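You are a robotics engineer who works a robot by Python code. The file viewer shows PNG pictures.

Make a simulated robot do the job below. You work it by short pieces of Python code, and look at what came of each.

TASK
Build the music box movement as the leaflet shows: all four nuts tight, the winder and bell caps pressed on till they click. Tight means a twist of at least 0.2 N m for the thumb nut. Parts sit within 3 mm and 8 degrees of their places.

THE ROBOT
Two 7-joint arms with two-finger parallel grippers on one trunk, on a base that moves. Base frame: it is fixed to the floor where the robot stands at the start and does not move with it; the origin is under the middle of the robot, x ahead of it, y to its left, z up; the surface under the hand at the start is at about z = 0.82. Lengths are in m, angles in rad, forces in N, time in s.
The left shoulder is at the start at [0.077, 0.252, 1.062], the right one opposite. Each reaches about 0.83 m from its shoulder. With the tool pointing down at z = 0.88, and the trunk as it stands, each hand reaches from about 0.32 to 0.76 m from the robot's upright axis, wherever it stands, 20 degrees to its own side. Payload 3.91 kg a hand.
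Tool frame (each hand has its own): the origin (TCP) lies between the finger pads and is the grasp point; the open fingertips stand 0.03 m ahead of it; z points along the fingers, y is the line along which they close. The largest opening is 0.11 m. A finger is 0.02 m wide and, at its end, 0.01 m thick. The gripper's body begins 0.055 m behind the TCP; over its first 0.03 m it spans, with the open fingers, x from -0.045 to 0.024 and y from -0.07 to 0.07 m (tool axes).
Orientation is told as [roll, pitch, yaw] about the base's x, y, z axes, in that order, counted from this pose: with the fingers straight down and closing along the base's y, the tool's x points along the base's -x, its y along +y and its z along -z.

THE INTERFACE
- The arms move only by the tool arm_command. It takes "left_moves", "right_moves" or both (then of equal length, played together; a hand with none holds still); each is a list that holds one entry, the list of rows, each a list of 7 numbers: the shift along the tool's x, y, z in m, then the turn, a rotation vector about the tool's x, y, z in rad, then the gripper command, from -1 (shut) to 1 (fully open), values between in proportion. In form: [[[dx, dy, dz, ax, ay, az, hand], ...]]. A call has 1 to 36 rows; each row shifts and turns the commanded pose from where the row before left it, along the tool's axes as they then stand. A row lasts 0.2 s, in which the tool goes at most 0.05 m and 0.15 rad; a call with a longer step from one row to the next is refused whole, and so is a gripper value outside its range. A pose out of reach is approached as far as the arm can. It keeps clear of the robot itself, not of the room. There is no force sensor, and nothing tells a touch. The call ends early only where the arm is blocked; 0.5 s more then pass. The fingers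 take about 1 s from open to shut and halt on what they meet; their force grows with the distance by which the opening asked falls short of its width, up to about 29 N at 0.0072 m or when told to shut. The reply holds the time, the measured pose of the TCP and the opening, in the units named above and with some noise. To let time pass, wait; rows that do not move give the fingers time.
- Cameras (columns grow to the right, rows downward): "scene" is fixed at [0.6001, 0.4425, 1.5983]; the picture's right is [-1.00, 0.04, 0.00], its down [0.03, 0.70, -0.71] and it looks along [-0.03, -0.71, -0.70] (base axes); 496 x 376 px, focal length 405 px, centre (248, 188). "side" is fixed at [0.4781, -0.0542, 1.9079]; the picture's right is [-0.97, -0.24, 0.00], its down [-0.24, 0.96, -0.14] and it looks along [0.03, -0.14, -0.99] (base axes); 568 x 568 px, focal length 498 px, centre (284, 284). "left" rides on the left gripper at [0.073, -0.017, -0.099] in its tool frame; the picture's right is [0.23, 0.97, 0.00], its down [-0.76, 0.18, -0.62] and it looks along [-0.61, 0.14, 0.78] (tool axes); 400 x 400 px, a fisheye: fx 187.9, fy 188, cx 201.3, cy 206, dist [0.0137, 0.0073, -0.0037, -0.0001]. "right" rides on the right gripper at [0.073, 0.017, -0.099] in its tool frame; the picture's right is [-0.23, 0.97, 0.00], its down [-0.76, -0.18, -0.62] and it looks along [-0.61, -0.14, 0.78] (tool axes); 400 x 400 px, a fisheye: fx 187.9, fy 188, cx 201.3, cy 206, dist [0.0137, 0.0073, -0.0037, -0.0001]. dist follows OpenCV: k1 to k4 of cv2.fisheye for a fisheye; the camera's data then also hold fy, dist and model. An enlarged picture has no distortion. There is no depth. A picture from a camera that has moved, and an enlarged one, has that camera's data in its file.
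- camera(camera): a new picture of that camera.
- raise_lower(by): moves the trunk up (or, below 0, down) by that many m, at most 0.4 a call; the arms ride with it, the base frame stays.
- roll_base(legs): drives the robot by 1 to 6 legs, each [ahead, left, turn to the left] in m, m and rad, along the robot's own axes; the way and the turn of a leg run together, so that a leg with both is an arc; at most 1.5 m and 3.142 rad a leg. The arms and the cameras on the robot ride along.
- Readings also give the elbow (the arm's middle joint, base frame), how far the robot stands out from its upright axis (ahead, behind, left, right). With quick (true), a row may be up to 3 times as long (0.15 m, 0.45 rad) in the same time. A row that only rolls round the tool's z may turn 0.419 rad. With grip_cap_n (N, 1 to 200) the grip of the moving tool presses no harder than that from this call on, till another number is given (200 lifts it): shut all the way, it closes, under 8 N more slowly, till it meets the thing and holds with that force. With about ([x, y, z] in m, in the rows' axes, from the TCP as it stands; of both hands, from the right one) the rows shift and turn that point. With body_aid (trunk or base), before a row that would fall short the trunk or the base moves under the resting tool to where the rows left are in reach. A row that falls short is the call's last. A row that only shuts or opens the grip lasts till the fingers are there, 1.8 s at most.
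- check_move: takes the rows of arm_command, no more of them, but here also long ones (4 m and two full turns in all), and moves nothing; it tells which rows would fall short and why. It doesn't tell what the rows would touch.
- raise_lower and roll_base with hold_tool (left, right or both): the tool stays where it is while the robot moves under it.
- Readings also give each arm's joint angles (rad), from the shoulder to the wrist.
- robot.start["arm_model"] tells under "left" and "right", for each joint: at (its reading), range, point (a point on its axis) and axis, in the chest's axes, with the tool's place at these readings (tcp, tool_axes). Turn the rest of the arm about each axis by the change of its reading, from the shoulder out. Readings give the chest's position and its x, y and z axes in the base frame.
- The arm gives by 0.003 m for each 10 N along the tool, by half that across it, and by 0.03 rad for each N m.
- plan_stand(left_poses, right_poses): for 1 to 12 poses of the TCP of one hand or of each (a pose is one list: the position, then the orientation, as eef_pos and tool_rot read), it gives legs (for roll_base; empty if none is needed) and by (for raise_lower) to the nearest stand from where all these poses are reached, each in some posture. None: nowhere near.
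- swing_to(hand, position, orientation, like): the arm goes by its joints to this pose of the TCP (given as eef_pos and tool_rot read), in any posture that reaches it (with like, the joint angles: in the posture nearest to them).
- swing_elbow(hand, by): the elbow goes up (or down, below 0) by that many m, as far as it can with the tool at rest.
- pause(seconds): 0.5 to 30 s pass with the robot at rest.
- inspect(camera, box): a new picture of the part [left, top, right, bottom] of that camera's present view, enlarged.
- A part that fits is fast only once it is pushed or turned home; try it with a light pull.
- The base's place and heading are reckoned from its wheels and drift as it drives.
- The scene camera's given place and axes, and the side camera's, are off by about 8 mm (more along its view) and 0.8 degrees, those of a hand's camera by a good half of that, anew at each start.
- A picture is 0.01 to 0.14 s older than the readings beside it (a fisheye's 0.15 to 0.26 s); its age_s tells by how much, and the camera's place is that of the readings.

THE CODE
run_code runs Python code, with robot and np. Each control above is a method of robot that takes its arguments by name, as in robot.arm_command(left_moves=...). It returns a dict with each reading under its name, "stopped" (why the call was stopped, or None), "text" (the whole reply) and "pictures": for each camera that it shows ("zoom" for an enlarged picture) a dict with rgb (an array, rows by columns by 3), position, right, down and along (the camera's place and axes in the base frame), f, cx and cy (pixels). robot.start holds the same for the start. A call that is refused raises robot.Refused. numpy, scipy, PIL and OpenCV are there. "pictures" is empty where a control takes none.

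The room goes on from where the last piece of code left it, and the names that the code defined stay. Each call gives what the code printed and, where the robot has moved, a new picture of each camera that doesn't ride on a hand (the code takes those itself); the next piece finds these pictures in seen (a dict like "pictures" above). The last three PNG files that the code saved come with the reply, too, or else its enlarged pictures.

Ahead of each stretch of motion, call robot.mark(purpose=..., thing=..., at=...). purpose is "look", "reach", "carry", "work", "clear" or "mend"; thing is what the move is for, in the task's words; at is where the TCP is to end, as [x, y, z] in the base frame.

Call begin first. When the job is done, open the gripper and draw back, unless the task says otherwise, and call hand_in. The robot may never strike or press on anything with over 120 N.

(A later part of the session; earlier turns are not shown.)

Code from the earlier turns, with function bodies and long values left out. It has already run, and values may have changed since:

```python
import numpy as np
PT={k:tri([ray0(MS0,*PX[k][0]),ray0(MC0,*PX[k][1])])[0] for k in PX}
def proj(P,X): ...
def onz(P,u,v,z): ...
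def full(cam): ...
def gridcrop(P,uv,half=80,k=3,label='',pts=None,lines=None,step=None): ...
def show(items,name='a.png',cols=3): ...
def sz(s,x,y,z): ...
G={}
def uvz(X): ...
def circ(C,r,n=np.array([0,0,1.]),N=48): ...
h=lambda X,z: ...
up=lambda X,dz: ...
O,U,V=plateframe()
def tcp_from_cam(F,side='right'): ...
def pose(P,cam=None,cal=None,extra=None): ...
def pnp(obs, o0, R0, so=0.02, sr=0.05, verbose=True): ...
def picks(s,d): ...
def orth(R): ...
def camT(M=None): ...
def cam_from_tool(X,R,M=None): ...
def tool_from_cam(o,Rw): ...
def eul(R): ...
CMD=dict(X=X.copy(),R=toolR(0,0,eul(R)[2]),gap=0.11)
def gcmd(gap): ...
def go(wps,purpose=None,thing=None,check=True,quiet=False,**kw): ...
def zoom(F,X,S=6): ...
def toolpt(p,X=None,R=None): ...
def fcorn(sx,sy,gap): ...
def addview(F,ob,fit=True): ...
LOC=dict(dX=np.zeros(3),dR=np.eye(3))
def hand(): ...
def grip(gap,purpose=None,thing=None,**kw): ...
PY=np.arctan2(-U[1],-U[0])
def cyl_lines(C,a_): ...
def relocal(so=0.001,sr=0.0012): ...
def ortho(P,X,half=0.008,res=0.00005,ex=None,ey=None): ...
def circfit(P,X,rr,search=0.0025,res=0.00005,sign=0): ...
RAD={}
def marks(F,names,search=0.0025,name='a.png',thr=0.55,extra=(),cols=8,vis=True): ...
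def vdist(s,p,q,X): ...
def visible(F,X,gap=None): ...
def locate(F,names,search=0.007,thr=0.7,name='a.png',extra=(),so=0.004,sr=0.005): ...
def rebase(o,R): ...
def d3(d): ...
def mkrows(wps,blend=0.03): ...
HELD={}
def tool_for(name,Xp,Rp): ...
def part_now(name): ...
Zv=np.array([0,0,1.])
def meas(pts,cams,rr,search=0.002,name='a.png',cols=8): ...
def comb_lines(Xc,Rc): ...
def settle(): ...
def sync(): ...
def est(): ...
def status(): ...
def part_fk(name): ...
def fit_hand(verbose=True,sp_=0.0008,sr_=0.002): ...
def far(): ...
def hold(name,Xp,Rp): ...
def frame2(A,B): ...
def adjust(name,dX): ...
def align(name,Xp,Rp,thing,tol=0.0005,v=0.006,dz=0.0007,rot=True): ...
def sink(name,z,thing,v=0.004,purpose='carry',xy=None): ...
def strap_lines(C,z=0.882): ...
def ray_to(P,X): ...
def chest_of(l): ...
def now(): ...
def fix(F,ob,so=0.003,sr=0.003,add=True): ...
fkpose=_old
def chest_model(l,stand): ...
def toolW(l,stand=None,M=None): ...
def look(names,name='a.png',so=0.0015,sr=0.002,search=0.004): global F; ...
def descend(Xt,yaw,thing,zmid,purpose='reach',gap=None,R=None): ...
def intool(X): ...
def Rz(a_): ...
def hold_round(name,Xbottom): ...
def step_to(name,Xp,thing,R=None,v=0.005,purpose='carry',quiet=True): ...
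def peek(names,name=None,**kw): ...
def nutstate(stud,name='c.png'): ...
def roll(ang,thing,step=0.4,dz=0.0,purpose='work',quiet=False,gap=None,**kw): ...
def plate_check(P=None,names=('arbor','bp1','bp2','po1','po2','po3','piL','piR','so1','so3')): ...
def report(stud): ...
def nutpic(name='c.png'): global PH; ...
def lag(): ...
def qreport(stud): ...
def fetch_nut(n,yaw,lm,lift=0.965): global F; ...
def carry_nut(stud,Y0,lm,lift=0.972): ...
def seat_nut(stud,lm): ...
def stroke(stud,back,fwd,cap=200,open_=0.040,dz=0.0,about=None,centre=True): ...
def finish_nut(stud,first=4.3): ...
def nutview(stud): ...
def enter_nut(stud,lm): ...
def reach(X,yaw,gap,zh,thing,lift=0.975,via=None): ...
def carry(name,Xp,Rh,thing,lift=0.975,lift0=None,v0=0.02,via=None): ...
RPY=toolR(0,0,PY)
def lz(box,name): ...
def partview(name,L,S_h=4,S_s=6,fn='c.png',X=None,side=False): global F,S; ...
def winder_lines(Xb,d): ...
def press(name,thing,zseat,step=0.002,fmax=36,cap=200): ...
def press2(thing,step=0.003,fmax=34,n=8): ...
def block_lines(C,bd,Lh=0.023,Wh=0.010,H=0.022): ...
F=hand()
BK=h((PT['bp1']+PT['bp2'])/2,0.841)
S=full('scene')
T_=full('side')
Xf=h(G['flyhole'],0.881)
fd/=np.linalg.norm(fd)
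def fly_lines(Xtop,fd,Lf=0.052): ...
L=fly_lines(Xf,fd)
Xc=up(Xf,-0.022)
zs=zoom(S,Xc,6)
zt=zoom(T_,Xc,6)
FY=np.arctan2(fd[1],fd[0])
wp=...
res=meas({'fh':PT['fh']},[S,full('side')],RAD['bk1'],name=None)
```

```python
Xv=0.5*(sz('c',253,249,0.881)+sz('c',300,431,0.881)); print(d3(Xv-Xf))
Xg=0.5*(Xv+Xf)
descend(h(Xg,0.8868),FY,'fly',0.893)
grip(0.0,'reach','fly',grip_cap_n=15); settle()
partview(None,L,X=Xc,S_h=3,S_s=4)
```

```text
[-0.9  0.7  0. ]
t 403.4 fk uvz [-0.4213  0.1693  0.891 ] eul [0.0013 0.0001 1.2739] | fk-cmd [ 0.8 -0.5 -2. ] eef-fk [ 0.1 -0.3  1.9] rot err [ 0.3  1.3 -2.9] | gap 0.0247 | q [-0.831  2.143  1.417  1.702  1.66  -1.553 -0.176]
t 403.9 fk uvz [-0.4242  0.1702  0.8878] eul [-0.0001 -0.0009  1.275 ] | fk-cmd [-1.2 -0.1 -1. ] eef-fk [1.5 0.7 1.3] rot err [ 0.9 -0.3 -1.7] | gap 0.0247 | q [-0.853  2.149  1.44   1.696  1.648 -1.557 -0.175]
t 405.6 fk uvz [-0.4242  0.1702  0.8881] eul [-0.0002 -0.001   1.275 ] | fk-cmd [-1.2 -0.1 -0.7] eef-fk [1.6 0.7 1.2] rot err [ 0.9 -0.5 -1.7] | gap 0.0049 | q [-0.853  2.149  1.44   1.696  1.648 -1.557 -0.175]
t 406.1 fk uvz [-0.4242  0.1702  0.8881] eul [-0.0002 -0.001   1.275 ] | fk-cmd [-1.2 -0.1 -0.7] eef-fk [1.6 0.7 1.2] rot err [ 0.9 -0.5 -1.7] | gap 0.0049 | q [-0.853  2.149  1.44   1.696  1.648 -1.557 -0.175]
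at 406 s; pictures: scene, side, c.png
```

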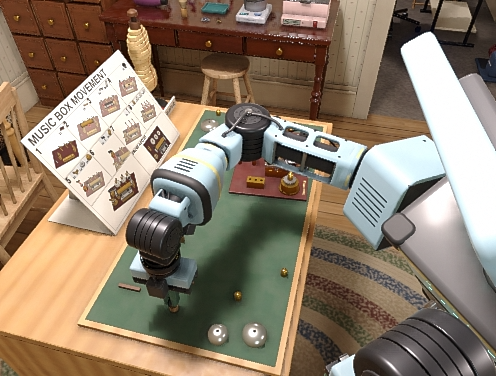

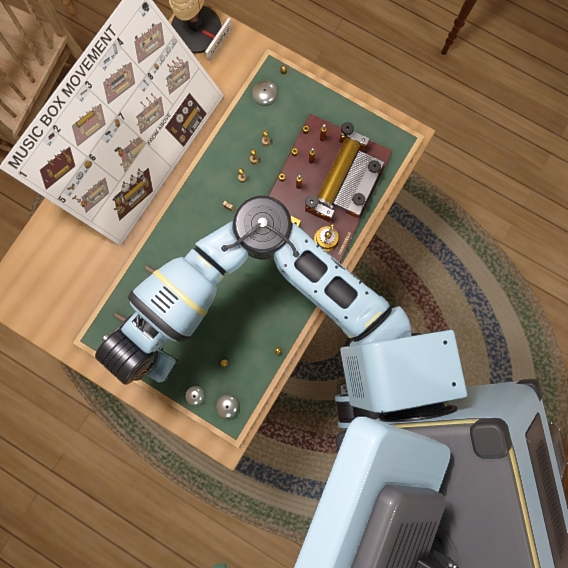

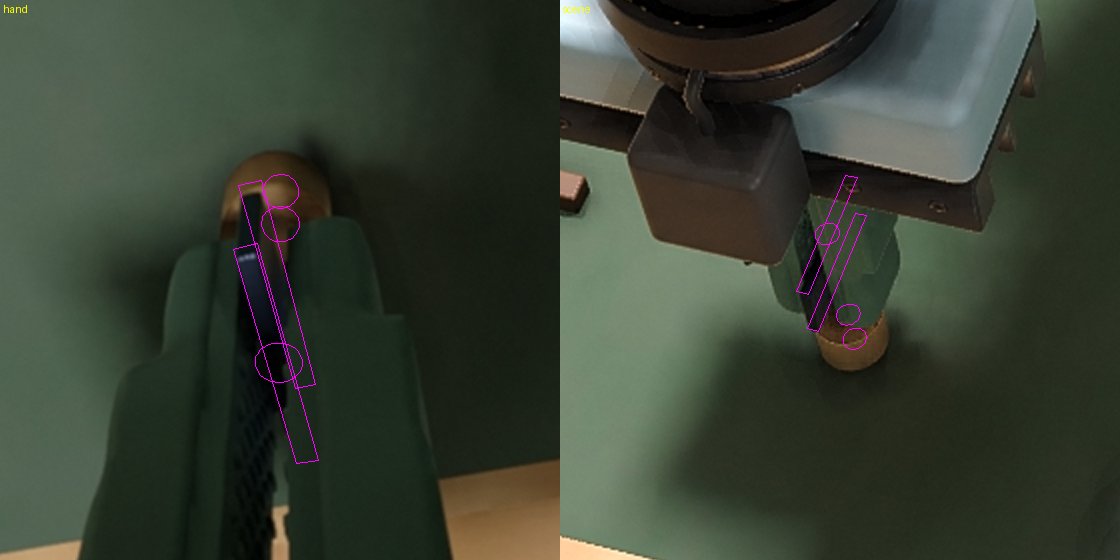

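```python
hold_round('fly',h(Xg,0.829)); t=HELD['fly'][0]; print(t); HELD['fly']=(np.array([0.0012,0,0.0600]),HELD['fly'][1])
carry('fly',h(PT['fh'],0.873),RPY,'fly',lift=0.948,lift0=0.020,v0=0.012)
lm=['piL','NL','po1','po2','so1','so2','NC1','bk_1','bk_3']
S=full('scene')
for k,s in (('bk_1',1),('bk_3',-1),('fh',0)):
    PT[k]=up(BK,0.022)+s*0.015*V; RAD[k]=RAD['bk1']
res=meas({k:PT[k] for k in ('bk_1','fh','bk_3')},[S],RAD['bk1'],name=None)
d=np.mean([res[(k,'scene')]-PT[k] for k in ('bk_1','fh','bk_3') if (k,'scene') in res],0); print(d3(d))
for k in ('bk_1','fh','bk_3'): PT[k]=PT[k]+d
ob=look(lm)
P_,R_=part_fk('fly'); print('part',uvz(P_),'hole',uvz(PT['fh']))
partview('fly',fly_lines(up(P_,0.052),U)+[circ(PT['fh'],0.0034)],S_h=5,S_s=6,X=up(P_,0.012))
```

```text
[0.0021 0.0002 0.0591]
t 409.8 fk uvz [-0.0495  0.0488  0.9331] eul [-0.0035  0.0025  1.373 ] | fk-cmd [-0.7 -0.8  0.1] eef-fk [ 1.2 -2.1  3.2] rot err [-3.2 -2.9  7.4] | gap 0.0049 | q [-0.794  1.023  1.707  2.128  1.639 -1.892 -0.958]
bk_1 scene offset [-0.6 -0.6  0. ] score 0.98
fh scene offset [-0.7 -0.6  0. ] score 0.99
bk_3 scene offset [-0.7 -0.6  0. ] score 0.98
[-0.7 -0.6  0. ]
['piL', 'po1', 'so1', 'so2', 'NC1', 'bk_1', 'bk_3']
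FIX n=7 uvz [-0.0478  0.0465  0.936 ] eul [-0.0088 -0.002   1.3717] true-fk [ 1.7 -2.3  2.9] LOC [ 1.7 -2.3  2.9]
part [-0.0467  0.047   0.876 ] hole [-0.0487  0.0493  0.863 ]
at 410 s; pictures: scene, side, a.png, c.png
```

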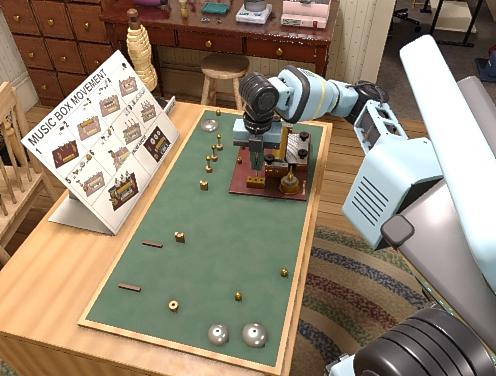

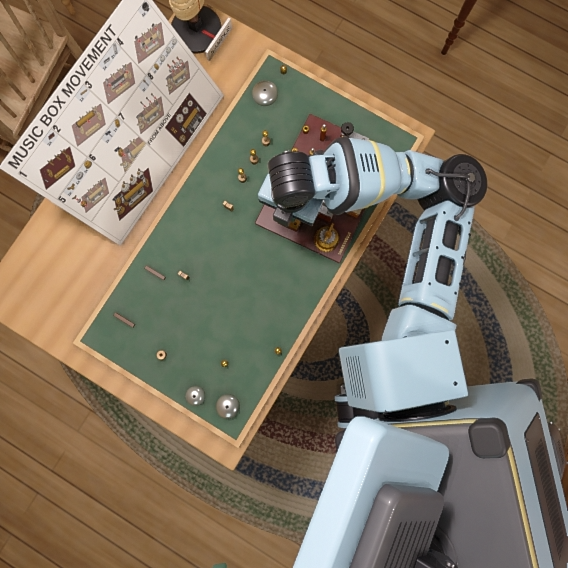

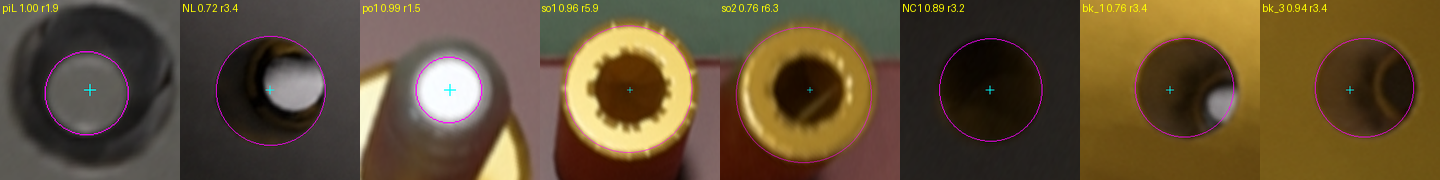

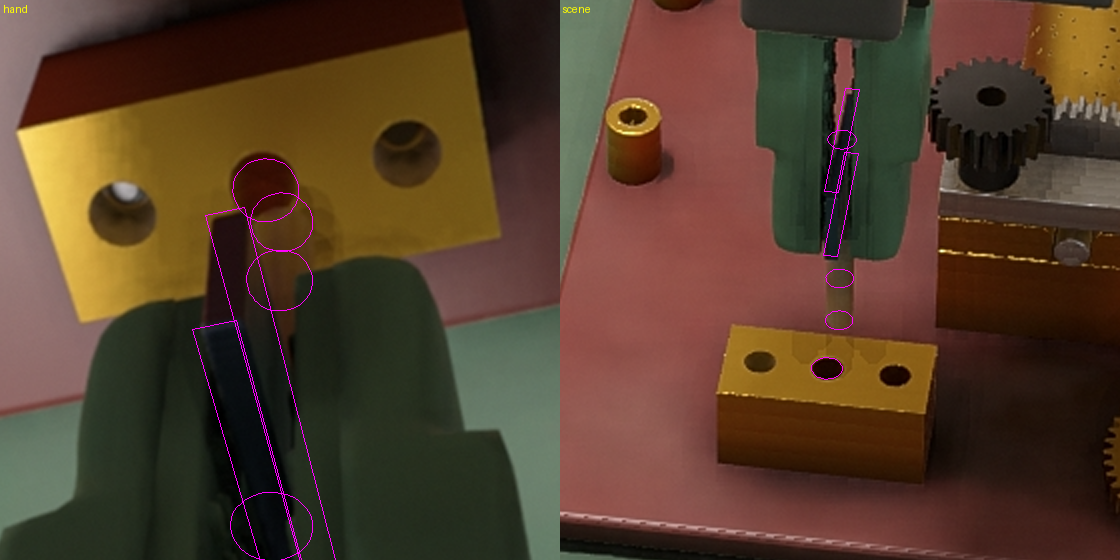

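```python
ob=look(['piL','po1','so1','NC1'],name=None)
res=meas({k:PT[k] for k in ('bk_1','bk_3')},[F,S],RAD['bk1'],name=None)
for k in ('bk_1','bk_3'): PT[k]=res.get(k,PT[k])
print(uvz(PT['bk_1']),uvz(PT['bk_3']))
P_,R_=part_fk('fly'); print('part',uvz(P_))
zf=zoom(F,P_,6); zs=zoom(S,P_,6)
L=[circ(P_,0.003),circ(up(P_,0.01),0.003),circ(up(P_,0.02),0.003)]
show([gridcrop(zf,proj(zf,P_),70,4,'hand',lines=L),gridcrop(zs,proj(zs,P_),35,8,'scene',lines=L),gridcrop(zf,proj(zf,P_),70,4,'hand'),gridcrop(zs,proj(zs,P_),35,8,'scene')],'a.png',2)
```

```text
['piL', 'po1', 'so1', 'NC1']
FIX n=4 uvz [-0.0477  0.0468  0.9352] eul [-0.0053 -0.0008  1.3716] true-fk [ 0.1  0.4 -0.8] LOC [ 1.8 -1.9  2.1]
bk_1 right offset [1.3 0.2 0. ] score 0.75
bk_1 scene offset [-0.   0.1  0. ] score 0.97
  bk_1 tri [-0.0477  0.0646  0.8621] pred [-0.0487  0.0643  0.863 ] err 0.07
bk_3 right offset [1.2 0.3 0. ] score 0.94
bk_3 scene offset [ 0.  -0.1  0. ] score 0.98
  bk_3 tri [-0.0478  0.0345  0.8622] pred [-0.0487  0.0343  0.863 ] err 0.12
[-0.0477  0.0646  0.8621] [-0.0478  0.0345  0.8622]
part [-0.0465  0.0472  0.8752]
at 410 s; pictures: a.png
```

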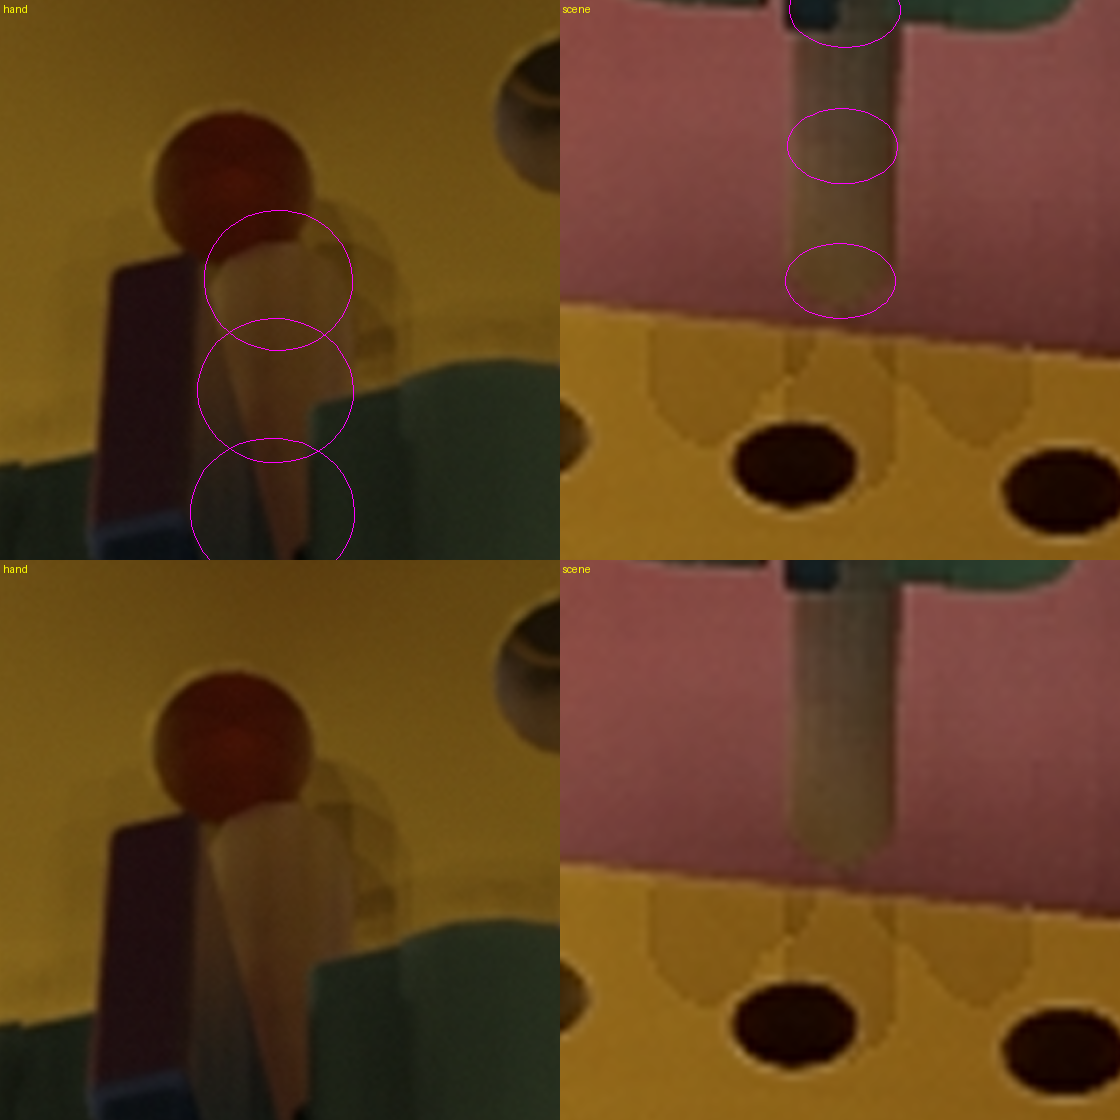

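```python
adjust('fly',-0.0007*U); PT['fh']=(PT['bk_1']+PT['bk_3'])/2
lm=['piL','po1','so1','NC1','bk_1','bk_3']
step_to('fly',up(PT['fh'],0.002),'fly',R=RPY,v=0.005); settle()
ob=peek(lm); S=full('scene')
def tipview(name,Xhole,rh=0.0034,fn='a.png'):
    P_,R_=part_fk(name); print('part',uvz(P_),'hole',uvz(Xhole),'err',d3(P_-Xhole),'tilt',np.round(R_[:,2]@np.c_[U,V],4))
    zf=zoom(F,P_,6); zs=zoom(S,P_,6); n=R_[:,2]
    L=[circ(P_+n*0.0014,0.003),circ(P_+n*0.01,0.003),circ(P_+n*0.02,0.003),circ(Xhole,rh)]
    show([gridcrop(zf,proj(zf,P_),70,4,'hand',lines=L),gridcrop(zs,proj(zs,P_),35,8,'scene',lines=L),gridcrop(zs,proj(zs,P_),140,2,'scene')],fn,3)
tipview('fly',PT['fh'])
```

```text
t 411.3 fk uvz [-0.0471  0.0507  0.9231] eul [0.0025 0.0011 1.3631] | fk-cmd [ 1.1  1.2 -1.1] eef-fk [ 1.  -0.1 -0. ] rot err [-0.6  2.7 -2.5] | gap 0.0049 | q [-0.798  1.025  1.667  2.119  1.618 -1.862 -0.958]
['piL', 'po1', 'so1', 'NC1', 'bk_3']
FIX n=5 uvz [-0.0471  0.0508  0.923 ] eul [0.0035 0.0003 1.3622] true-fk [ 0.   0.1 -0. ] LOC [ 1.8 -1.8  2. ]
part [-0.0466  0.0506  0.863 ] hole [-0.0477  0.0495  0.8621] err [1.1 1.1 0.9] tilt [-0.0014  0.0037]
at 411 s; pictures: scene, side, a.png
```

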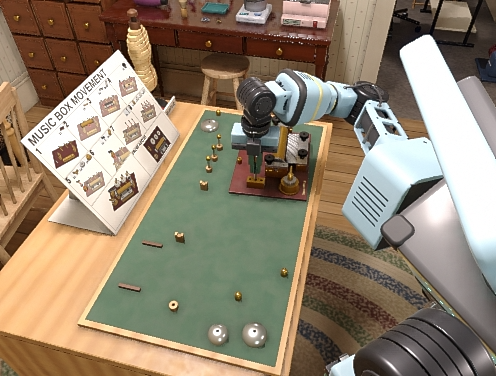

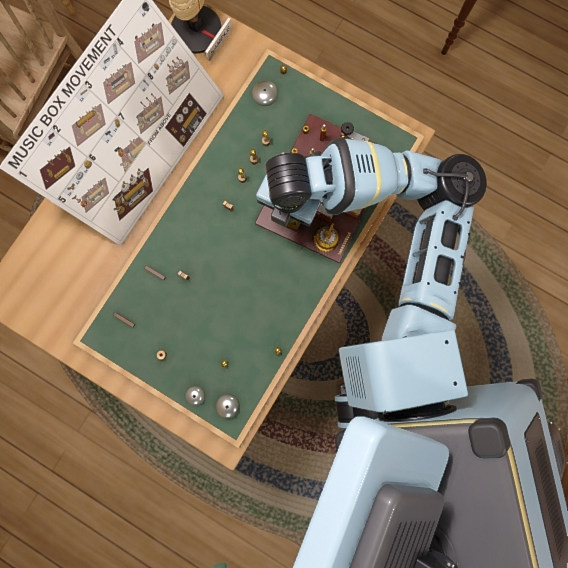

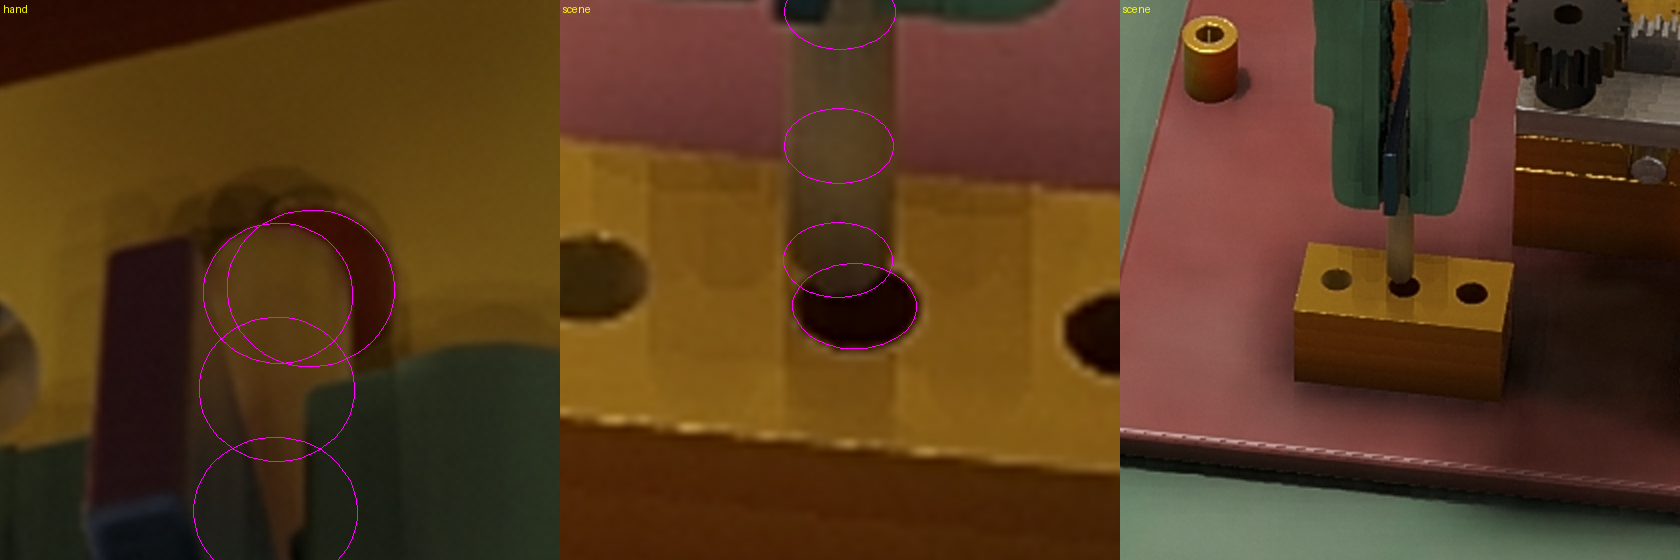

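```python
go([dict(X=CMD['X']-0.0007*U-0.0007*V-0.0012*Zv,v=0.002)],'carry','fly'); print(d3(part_fk('fly')[0]-PT['fh']))
sink('fly',0.856,'fly',v=0.003,xy=PT['fh'])
def lagz(): return fkpose()[0][2]-CMD['X'][2]
if lagz()<0.0012:
    sink('fly',0.8405,'fly',v=0.005,xy=PT['fh'])
settle(); ob=peek(lm); S=full('scene')
P_,R_=part_fk('fly'); print('part',uvz(P_))
partview('fly',fly_lines(up(P_,0.052),U)+[circ(PT['fh'],0.0034)],S_h=5,S_s=6,X=up(P_,0.03))
```

```text
t 411.8 fk uvz [-0.0475  0.0496  0.9222] eul [ 0.0029 -0.0006  1.3612] | fk-cmd [ 1.5  0.8 -0.8] eef-fk [-1.7  0.9 -1.3] rot err [ 1.2  2.7 -4.4] | gap 0.0049 | q [-0.798  1.021  1.665  2.124  1.618 -1.859 -0.956]
[ 0.7 -0.   0. ]
t 412.9 fk uvz [-0.0479  0.0505  0.9164] eul [0.0026 0.0003 1.3622] | fk-cmd [ 1.7  1.6 -0.4] eef-fk [-1.3  0.5  0.4] rot err [ 0.2  2.6 -3.3] | gap 0.0049 | q [-0.798  1.019  1.646  2.126  1.607 -1.843 -0.958]
part [-0.0474  0.0504  0.8564]
t 414.0 fk uvz [-0.0477  0.0499  0.9007] eul [ 0.0022 -0.0012  1.3623] | fk-cmd [ 2.2  1.7 -0.3] eef-fk [-0.2  1.1  0.5] rot err [ 1.6  1.9 -3.3] | gap 0.0049 | q [-0.799  1.004  1.597  2.135  1.581 -1.799 -0.965]
part [-0.0473  0.0497  0.8407]
t 414.5 fk uvz [-0.0478  0.05    0.9008] eul [ 0.0014 -0.0018  1.3622] | fk-cmd [ 2.1  1.8 -0.1] eef-fk [-0.2  1.   0.3] rot err [ 2.   1.  -3.3] | gap 0.0049 | q [-0.798  1.004  1.597  2.135  1.581 -1.799 -0.965]
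['piL', 'po1', 'so1']
FIX n=3 uvz [-0.048   0.0498  0.9006] eul [ 0.0034 -0.0013  1.363 ] true-fk [-0.1 -0.2 -0.2] LOC [ 1.7 -2.   1.8]
part [-0.0475  0.0496  0.8406]
at 415 s; pictures: scene, side, c.png
```

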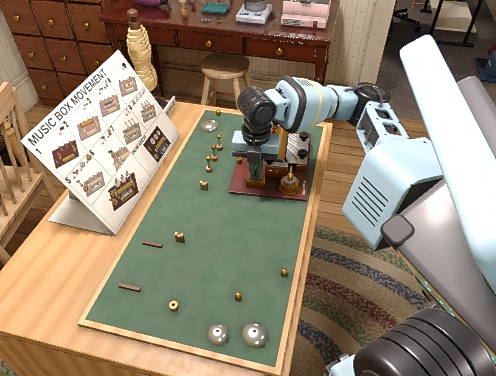

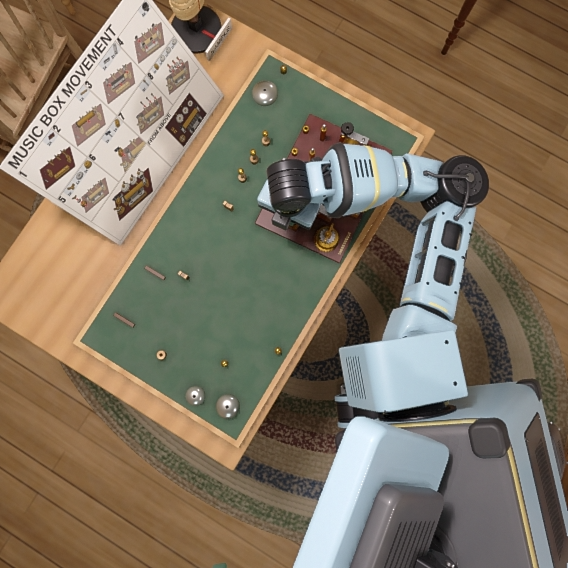

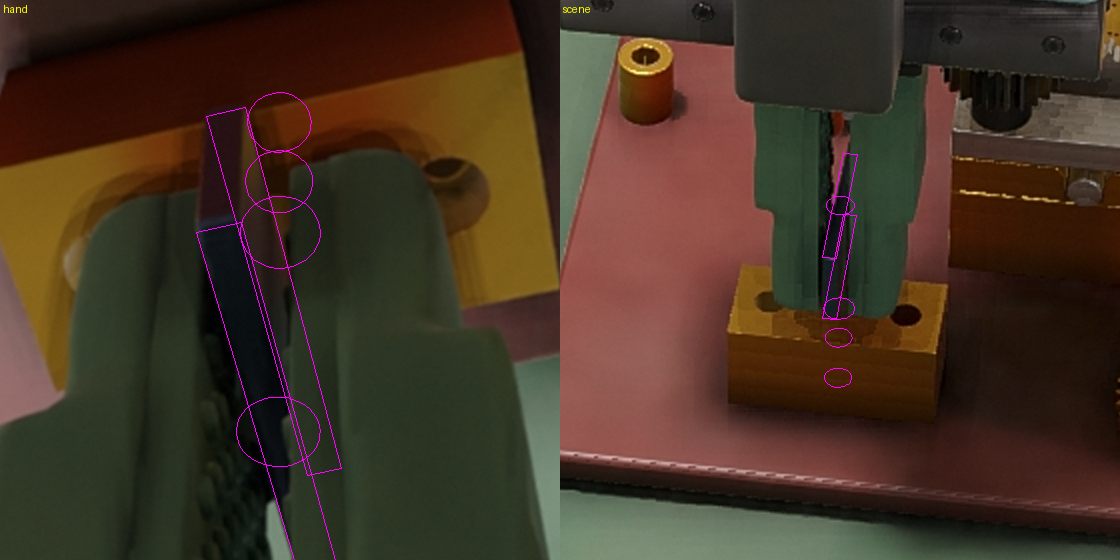

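```python
S=full('scene'); T_=full('side')
def ham_lines(Xtop,n=Zv):
    return [circ(Xtop,0.0032),circ(Xtop-0.0035*n,0.0065),circ(Xtop-0.013*n,0.0065),circ(Xtop-0.041*n,0.003),circ(Xtop-0.0526*n,0.003)]
res=meas({k:G[k] for k in ('ham1','ham2','ham3')},[S,T_],(0.0026,0.0036),search=0.002,name='b.png')
it=[]
for P in (S,T_):
    for k in ('ham1','ham2','ham3'):
        X=res.get(k,G[k]); z=zoom(P,up(X,-0.02),6); it.append(gridcrop(z,proj(z,up(X,-0.02)),65,3,k,lines=ham_lines(X)))
show(it,'a.png',3)
```

```text
ham1 scene offset [-0.5 -0.1  0. ] score 0.54
ham1 side offset [-0.2 -0.   0. ] score 0.95
ham2 scene offset [0.5 0.4 0. ] score 0.55
ham2 side offset [-0.2  0.4  0. ] score 0.93
ham3 scene offset [1.  0.6 0. ] score 0.52
ham3 side offset [0.5 0.4 0. ] score 0.91
at 415 s; pictures: b.png, a.png
```

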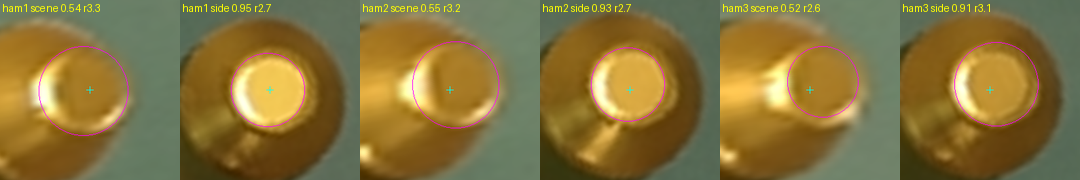

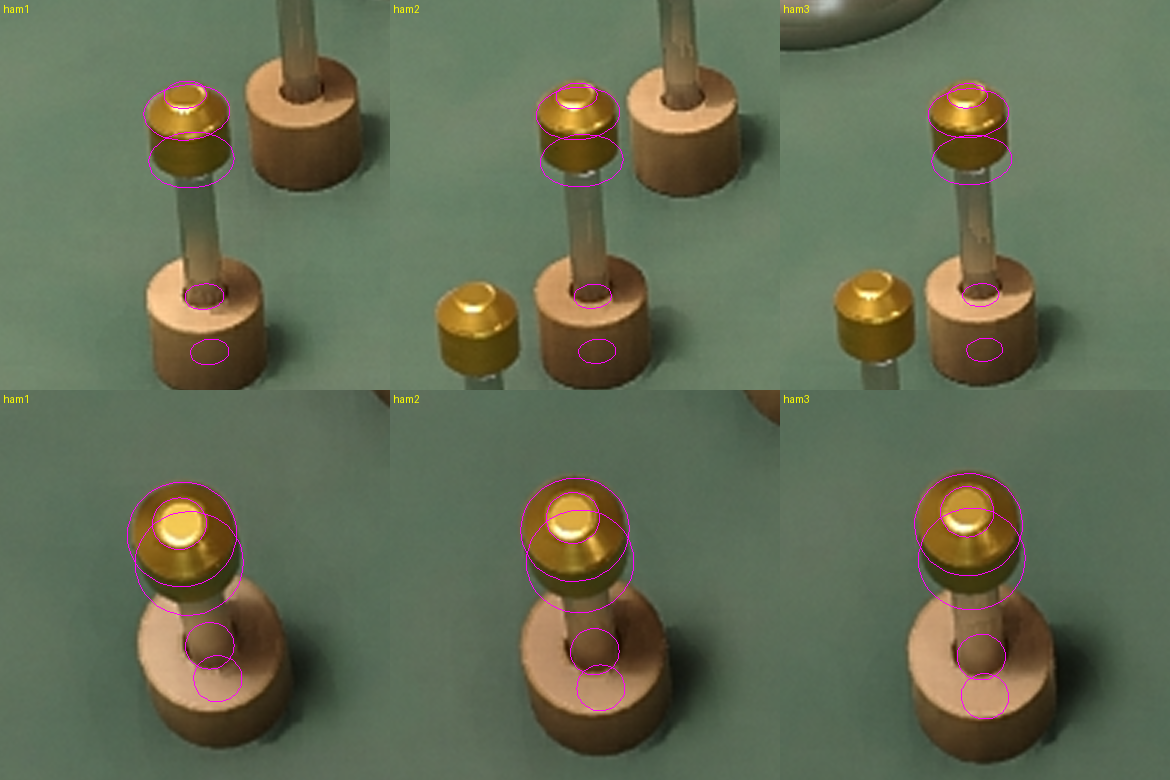

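```python
for k in ('ham1','ham2','ham3'):
    z=zoom(T_,G[k]); G[k]=onz(z,*proj(z,res[(k,'side')]),0.8833); PT[k]=G[k].copy(); RAD[k]=(0.0026,0.0034)
def ham_lines(Xtop,n=Zv):
    return [circ(Xtop,0.003),circ(Xtop-0.0035*n,0.00625),circ(Xtop-0.0105*n,0.00625),circ(Xtop-0.0525*n,0.003)]
sync(); grip(0.020,'clear','fly')
X0=CMD['X'].copy(); Xh=G['ham1']
wp=[dict(X=h(X0,0.940),v=0.025,b=0.01),dict(X=h(Xh,0.945),yaw=PY,gap=0.026,b=0.02),dict(X=h(Xh,0.922),v=0.02)]
go(wp,'reach','hammer',quiet=True); settle()
ob=look(['ham1','ham2','ham3','so1','so2','so3','po1','po2'])
S=full('scene'); T_=full('side')
zf=zoom(F,Xh,4); Xq=up(PT['fh'],0.015); zs=zoom(S,Xq,6); zt=zoom(T_,Xq,6)
L2=fly_lines(h(PT['fh'],0.8925),U)+block_lines(h(PT['fh'],0.8402),V)
show([gridcrop(zf,proj(zf,Xh),140,2,'hand',lines=ham_lines(Xh)),gridcrop(zs,proj(zs,Xq),140,2,'scene',lines=L2),gridcrop(zt,proj(zt,Xq),140,2,'side',lines=L2)],'b.png',3)
```

```text
t 415.1 fk uvz [-0.048   0.0498  0.9006] eul [ 0.0033 -0.0014  1.363 ] | fk-cmd [ 0.  -0.   0.1] eef-fk [ 0.1  0.  -0.1] rot err [ 0. -0. -0.] | gap 0.0198 | q [-0.798  1.004  1.597  2.135  1.581 -1.799 -0.965]
t 417.4 fk uvz [0.0013 0.1862 0.9233] eul [-0.0012  0.0021  1.3605] | fk-cmd [-0.5 -1.8  1.3] eef-fk [-2.9  1.  -2.9] rot err [-2.3 -0.7 -5.1] | gap 0.0258 | q [-0.785  1.344  1.562  1.517  1.499 -1.778 -1.248]
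['ham2', 'ham3', 'so1', 'so2', 'po1']
FIX n=5 uvz [-0.0006  0.1875  0.9227] eul [-0.0051  0.0041  1.3629] true-fk [-1.9  1.3 -0.5] LOC [-0.2 -0.8  1.3]
at 417 s; pictures: scene, side, a.png, b.png
```

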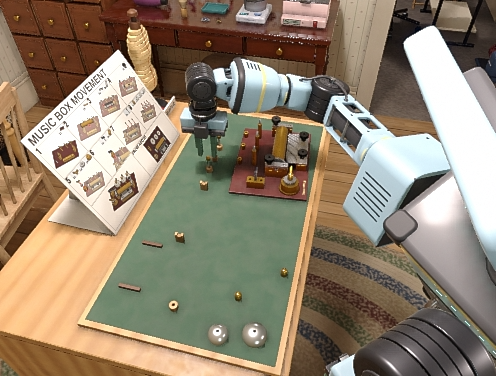

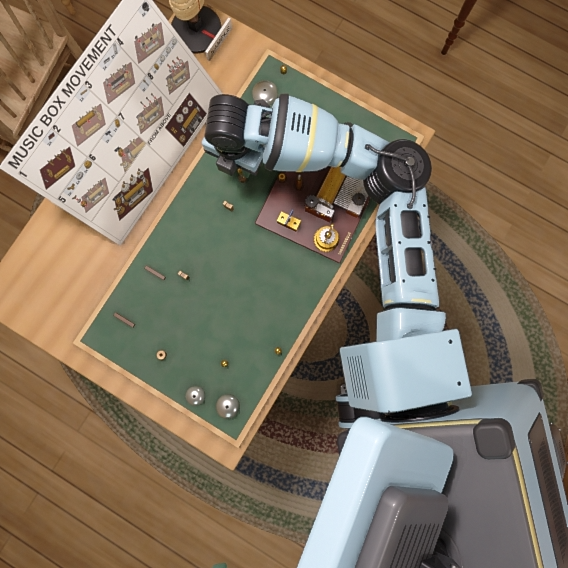

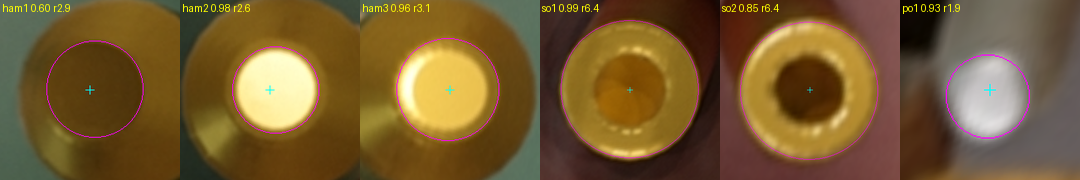

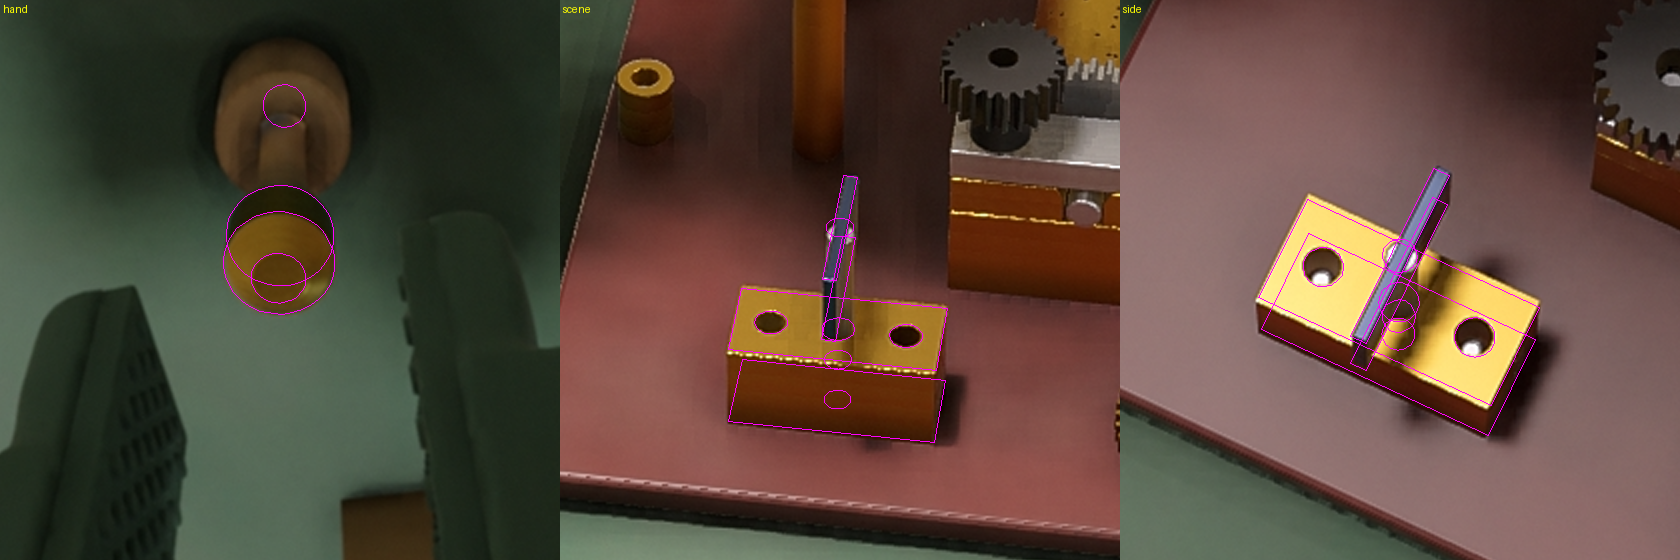

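```python
def fetch_hammer(k,so,lm):
    Xh=G[k]
    descend(h(Xh,0.8975),PY,'hammer',0.903)
    grip(0.0,'reach','hammer',grip_cap_n=15)
    hold_round('hammer',h(Xh,0.829)); t=HELD['hammer'][0].copy(); print(t); t[1]=0; HELD['hammer']=(t,HELD['hammer'][1])
    carry('hammer',up(PT[so],0.010),RPY,'hammer',lift=0.945,lift0=0.019,v0=0.012)
    global S
    ob=look(lm,name='b.png'); S=full('scene'); hamview(so)
def hamview(so):
    P_,R_=part_fk('hammer'); Xhole=PT[so]; print('part',uvz(P_),'hole',uvz(Xhole),'err',d3(P_-Xhole),'tilt',np.round(R_[:,2]@np.c_[U,V],4))
    n=R_[:,2]; zf=zoom(F,P_+0.03*n,6); zs=zoom(S,P_+0.02*n,6)
    L=ham_lines(P_+0.0543*n,n)+[circ(P_+n*0.012,0.003),circ(Xhole,0.0034)]
    show([gridcrop(zf,proj(zf,P_+0.03*n),140,2,'hand',lines=L),gridcrop(zs,proj(zs,P_+0.005*n),35,8,'scene',lines=L),gridcrop(zs,proj(zs,P_+0.024*n),70,4,'scene',lines=L)],'a.png',3)
lm=['so2','so3','po1','po2','po3','ham2','ham3','piL','NL']
fetch_hammer('ham1','so1',lm)
```

```text
t 418.3 fk uvz [0.0015 0.1878 0.9042] eul [-0.0018 -0.0015  1.3705] | fk-cmd [-0.3 -0.3  1.2] eef-fk [0.5 0.7 0.3] rot err [ 1.1 -2.1  4.9] | gap 0.0258 | q [-0.791  1.335  1.513  1.513  1.508 -1.724 -1.264]
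t 419.1 fk uvz [0.0023 0.1887 0.8971] eul [-0.0006 -0.0016  1.3698] | fk-cmd [0.2 0.4 0.8] eef-fk [ 2.1 -1.  -0.3] rot err [ 1.5 -0.9  4.2] | gap 0.0258 | q [-0.794  1.335  1.494  1.508  1.51  -1.703 -1.267]
t 420.4 fk uvz [0.003  0.1882 0.897 ] eul [-0.0011  0.0001  1.3695] | fk-cmd [ 0.8 -0.1  0.7] eef-fk [ 1.5 -0.5 -0.2] rot err [-0.3 -1.1  3.9] | gap 0.0117 | q [-0.794  1.333  1.494  1.51   1.508 -1.703 -1.267]
[-0.0011  0.0002  0.068 ]
t 422.6 fk uvz [0.0384 0.1066 0.9328] eul [ 0.0001 -0.0052  1.3622] | fk-cmd [ 0.5 -0.3 -1.3] eef-fk [1.  0.6 1.1] rot err [ 5.1 -1.  -3.4] | gap 0.0117 | q [-0.763  1.098  1.646  1.73   1.506 -1.88  -1.286]
['so2', 'so3', 'po2', 'ham2', 'ham3', 'piL', 'NL']
FIX n=7 uvz [0.0391 0.1066 0.9328] eul [ 0.0031 -0.0018  1.3607] true-fk [ 0.7 -0.  -0.1] LOC [ 0.4 -0.8  1.2]
part [0.0378 0.1064 0.8648] hole [0.0368 0.1068 0.8562] err [ 1.  -0.5  8.6] tilt [0.0019 0.0043]
at 423 s; pictures: scene, side, b.png, a.png
```

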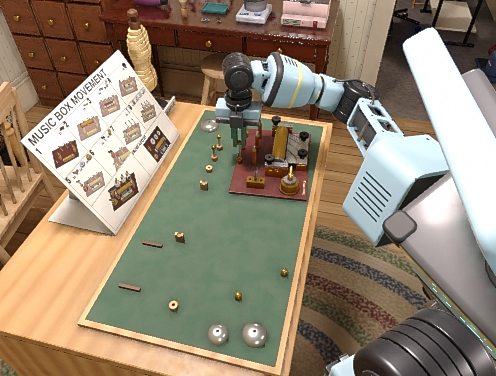

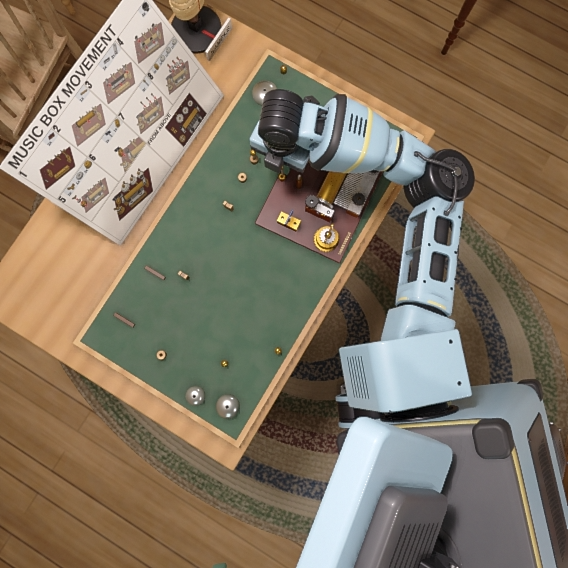

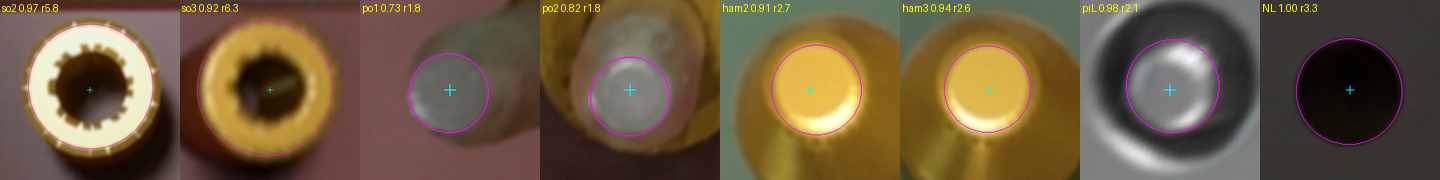

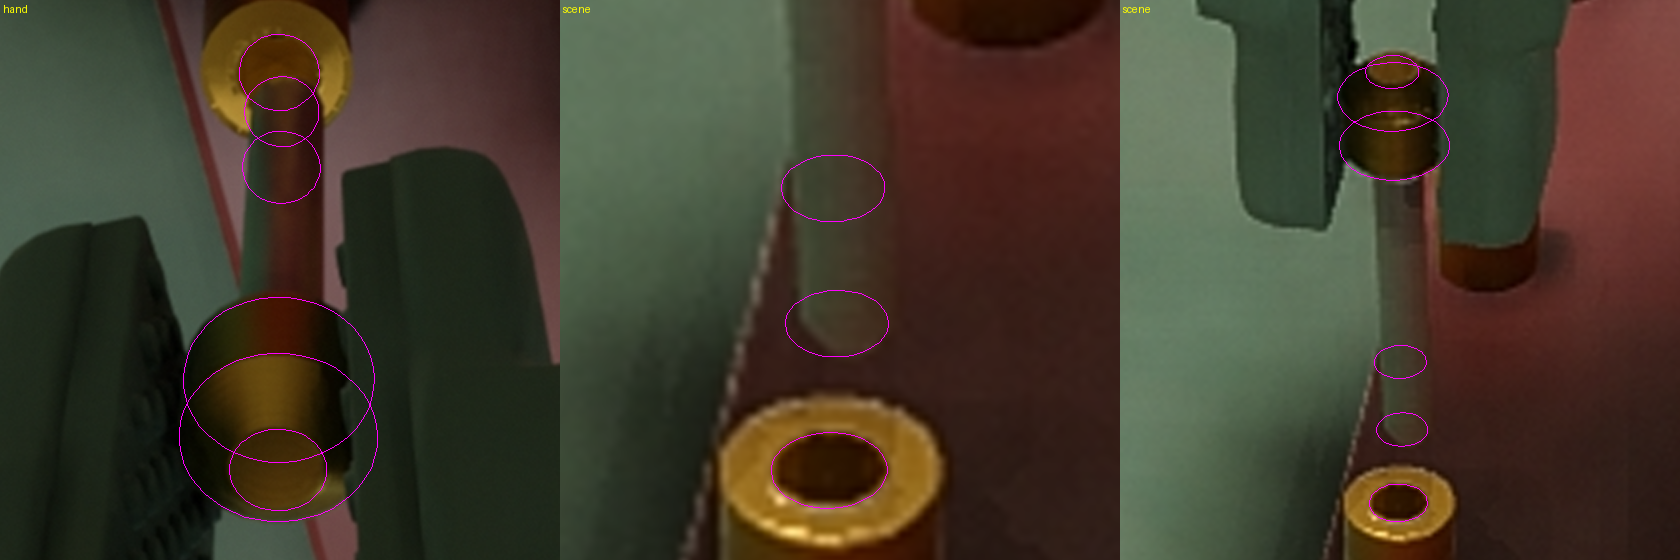

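```python
adjust('hammer',-0.0006*V)
step_to('hammer',up(PT['so1'],0.002),'hammer',v=0.004); settle()
lm=['so2','so3','po2','ham2','ham3','piL','NL']
ob=peek(lm); S=full('scene'); hamview('so1')
```

```text
t 424.0 fk uvz [0.0381 0.1069 0.926 ] eul [ 0.0039 -0.0016  1.358 ] | fk-cmd [ 0.1 -0.8 -0.1] eef-fk [-0.2 -1.   0.1] rot err [-0.   0.8 -2.7] | gap 0.0117 | q [-0.761  1.094  1.625  1.735  1.503 -1.862 -1.281]
['so2', 'so3', 'po2', 'ham2', 'ham3', 'piL', 'NL']
FIX n=7 uvz [0.0374 0.1072 0.9262] eul [ 0.0034 -0.0001  1.3597] true-fk [-0.7  0.4  0.2] LOC [-0.2 -0.4  1.5]
part [0.0363 0.1064 0.8583] hole [0.0368 0.1068 0.8562] err [-0.5 -0.5  2.1] tilt [0.0003 0.0046]
at 424 s; pictures: scene, side, a.png
```

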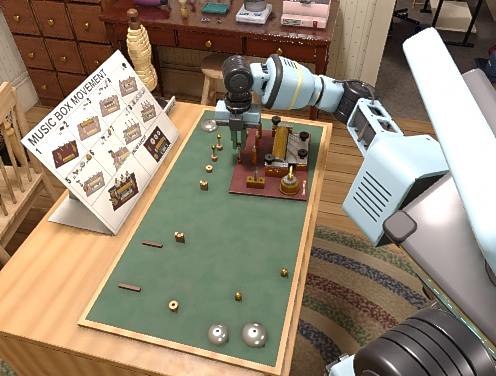

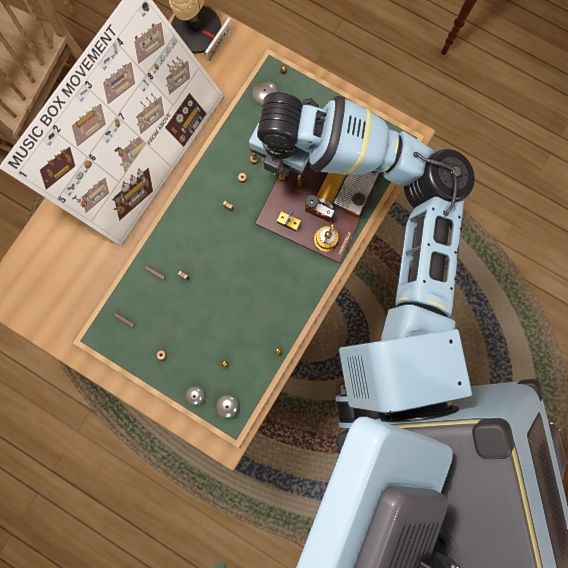

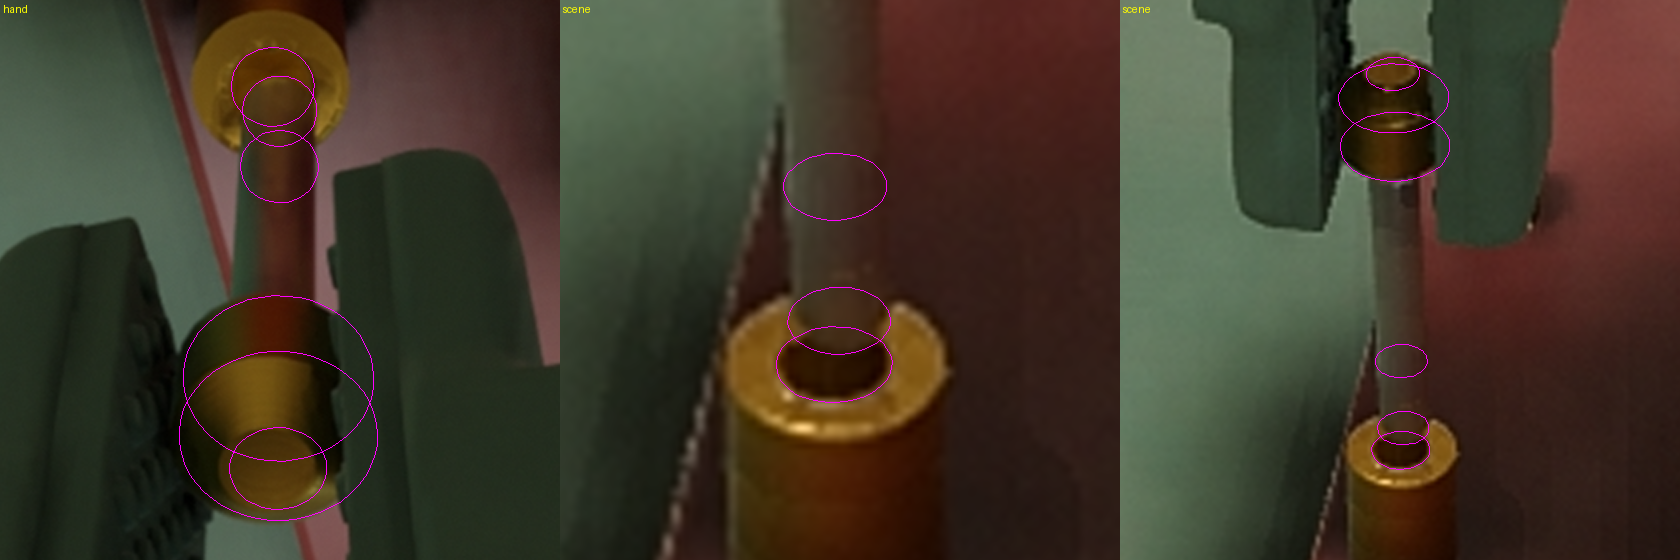

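```python
def seat_hammer(so,lm):
    global S
    sink('hammer',0.850,'hammer',v=0.003,xy=PT[so])
    if lagz()<0.0015: sink('hammer',0.8402,'hammer',v=0.004,xy=PT[so])
    settle(); ob=peek(lm); S=full('scene'); hamview(so)
seat_hammer('so1',lm)
```

```text
t 425.2 fk uvz [0.0376 0.1086 0.9187] eul [0.0073 0.0006 1.3613] | fk-cmd [-0.9  0.5  0.8] eef-fk [-0.1  0.2 -0.3] rot err [-1.5  4.6  0.6] | gap 0.0117 | q [-0.761  1.094  1.602  1.731  1.499 -1.843 -1.285]
part [0.0366 0.1075 0.8507]
t 426.3 fk uvz [0.0374 0.1087 0.9087] eul [0.0051 0.0005 1.362 ] | fk-cmd [-1.3  1.1  1.3] eef-fk [ 0.1  0.1 -0.5] rot err [-1.8  2.4  1.3] | gap 0.0117 | q [-0.756  1.086  1.571  1.737  1.492 -1.815 -1.286]
part [0.0363 0.1077 0.8407]
t 426.8 fk uvz [0.0372 0.1084 0.9085] eul [0.0031 0.0002 1.363 ] | fk-cmd [-1.6  0.8  1.1] eef-fk [ 0.4  0.2 -0.1] rot err [-1.9  0.4  2.3] | gap 0.0117 | q [-0.756  1.084  1.571  1.74   1.492 -1.813 -1.286]
['so2', 'so3', 'ham2', 'ham3', 'piL']
FIX n=5 uvz [0.0378 0.1076 0.9086] eul [-0.0013  0.0008  1.359 ] true-fk [ 0.6 -0.8  0.1] LOC [ 0.4 -1.2  1.5]
part [0.0367 0.1071 0.8406] hole [0.0368 0.1068 0.8562] err [ -0.1   0.3 -15.6] tilt [-0.0007 -0.0001]
at 427 s; pictures: scene, side, a.png
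```

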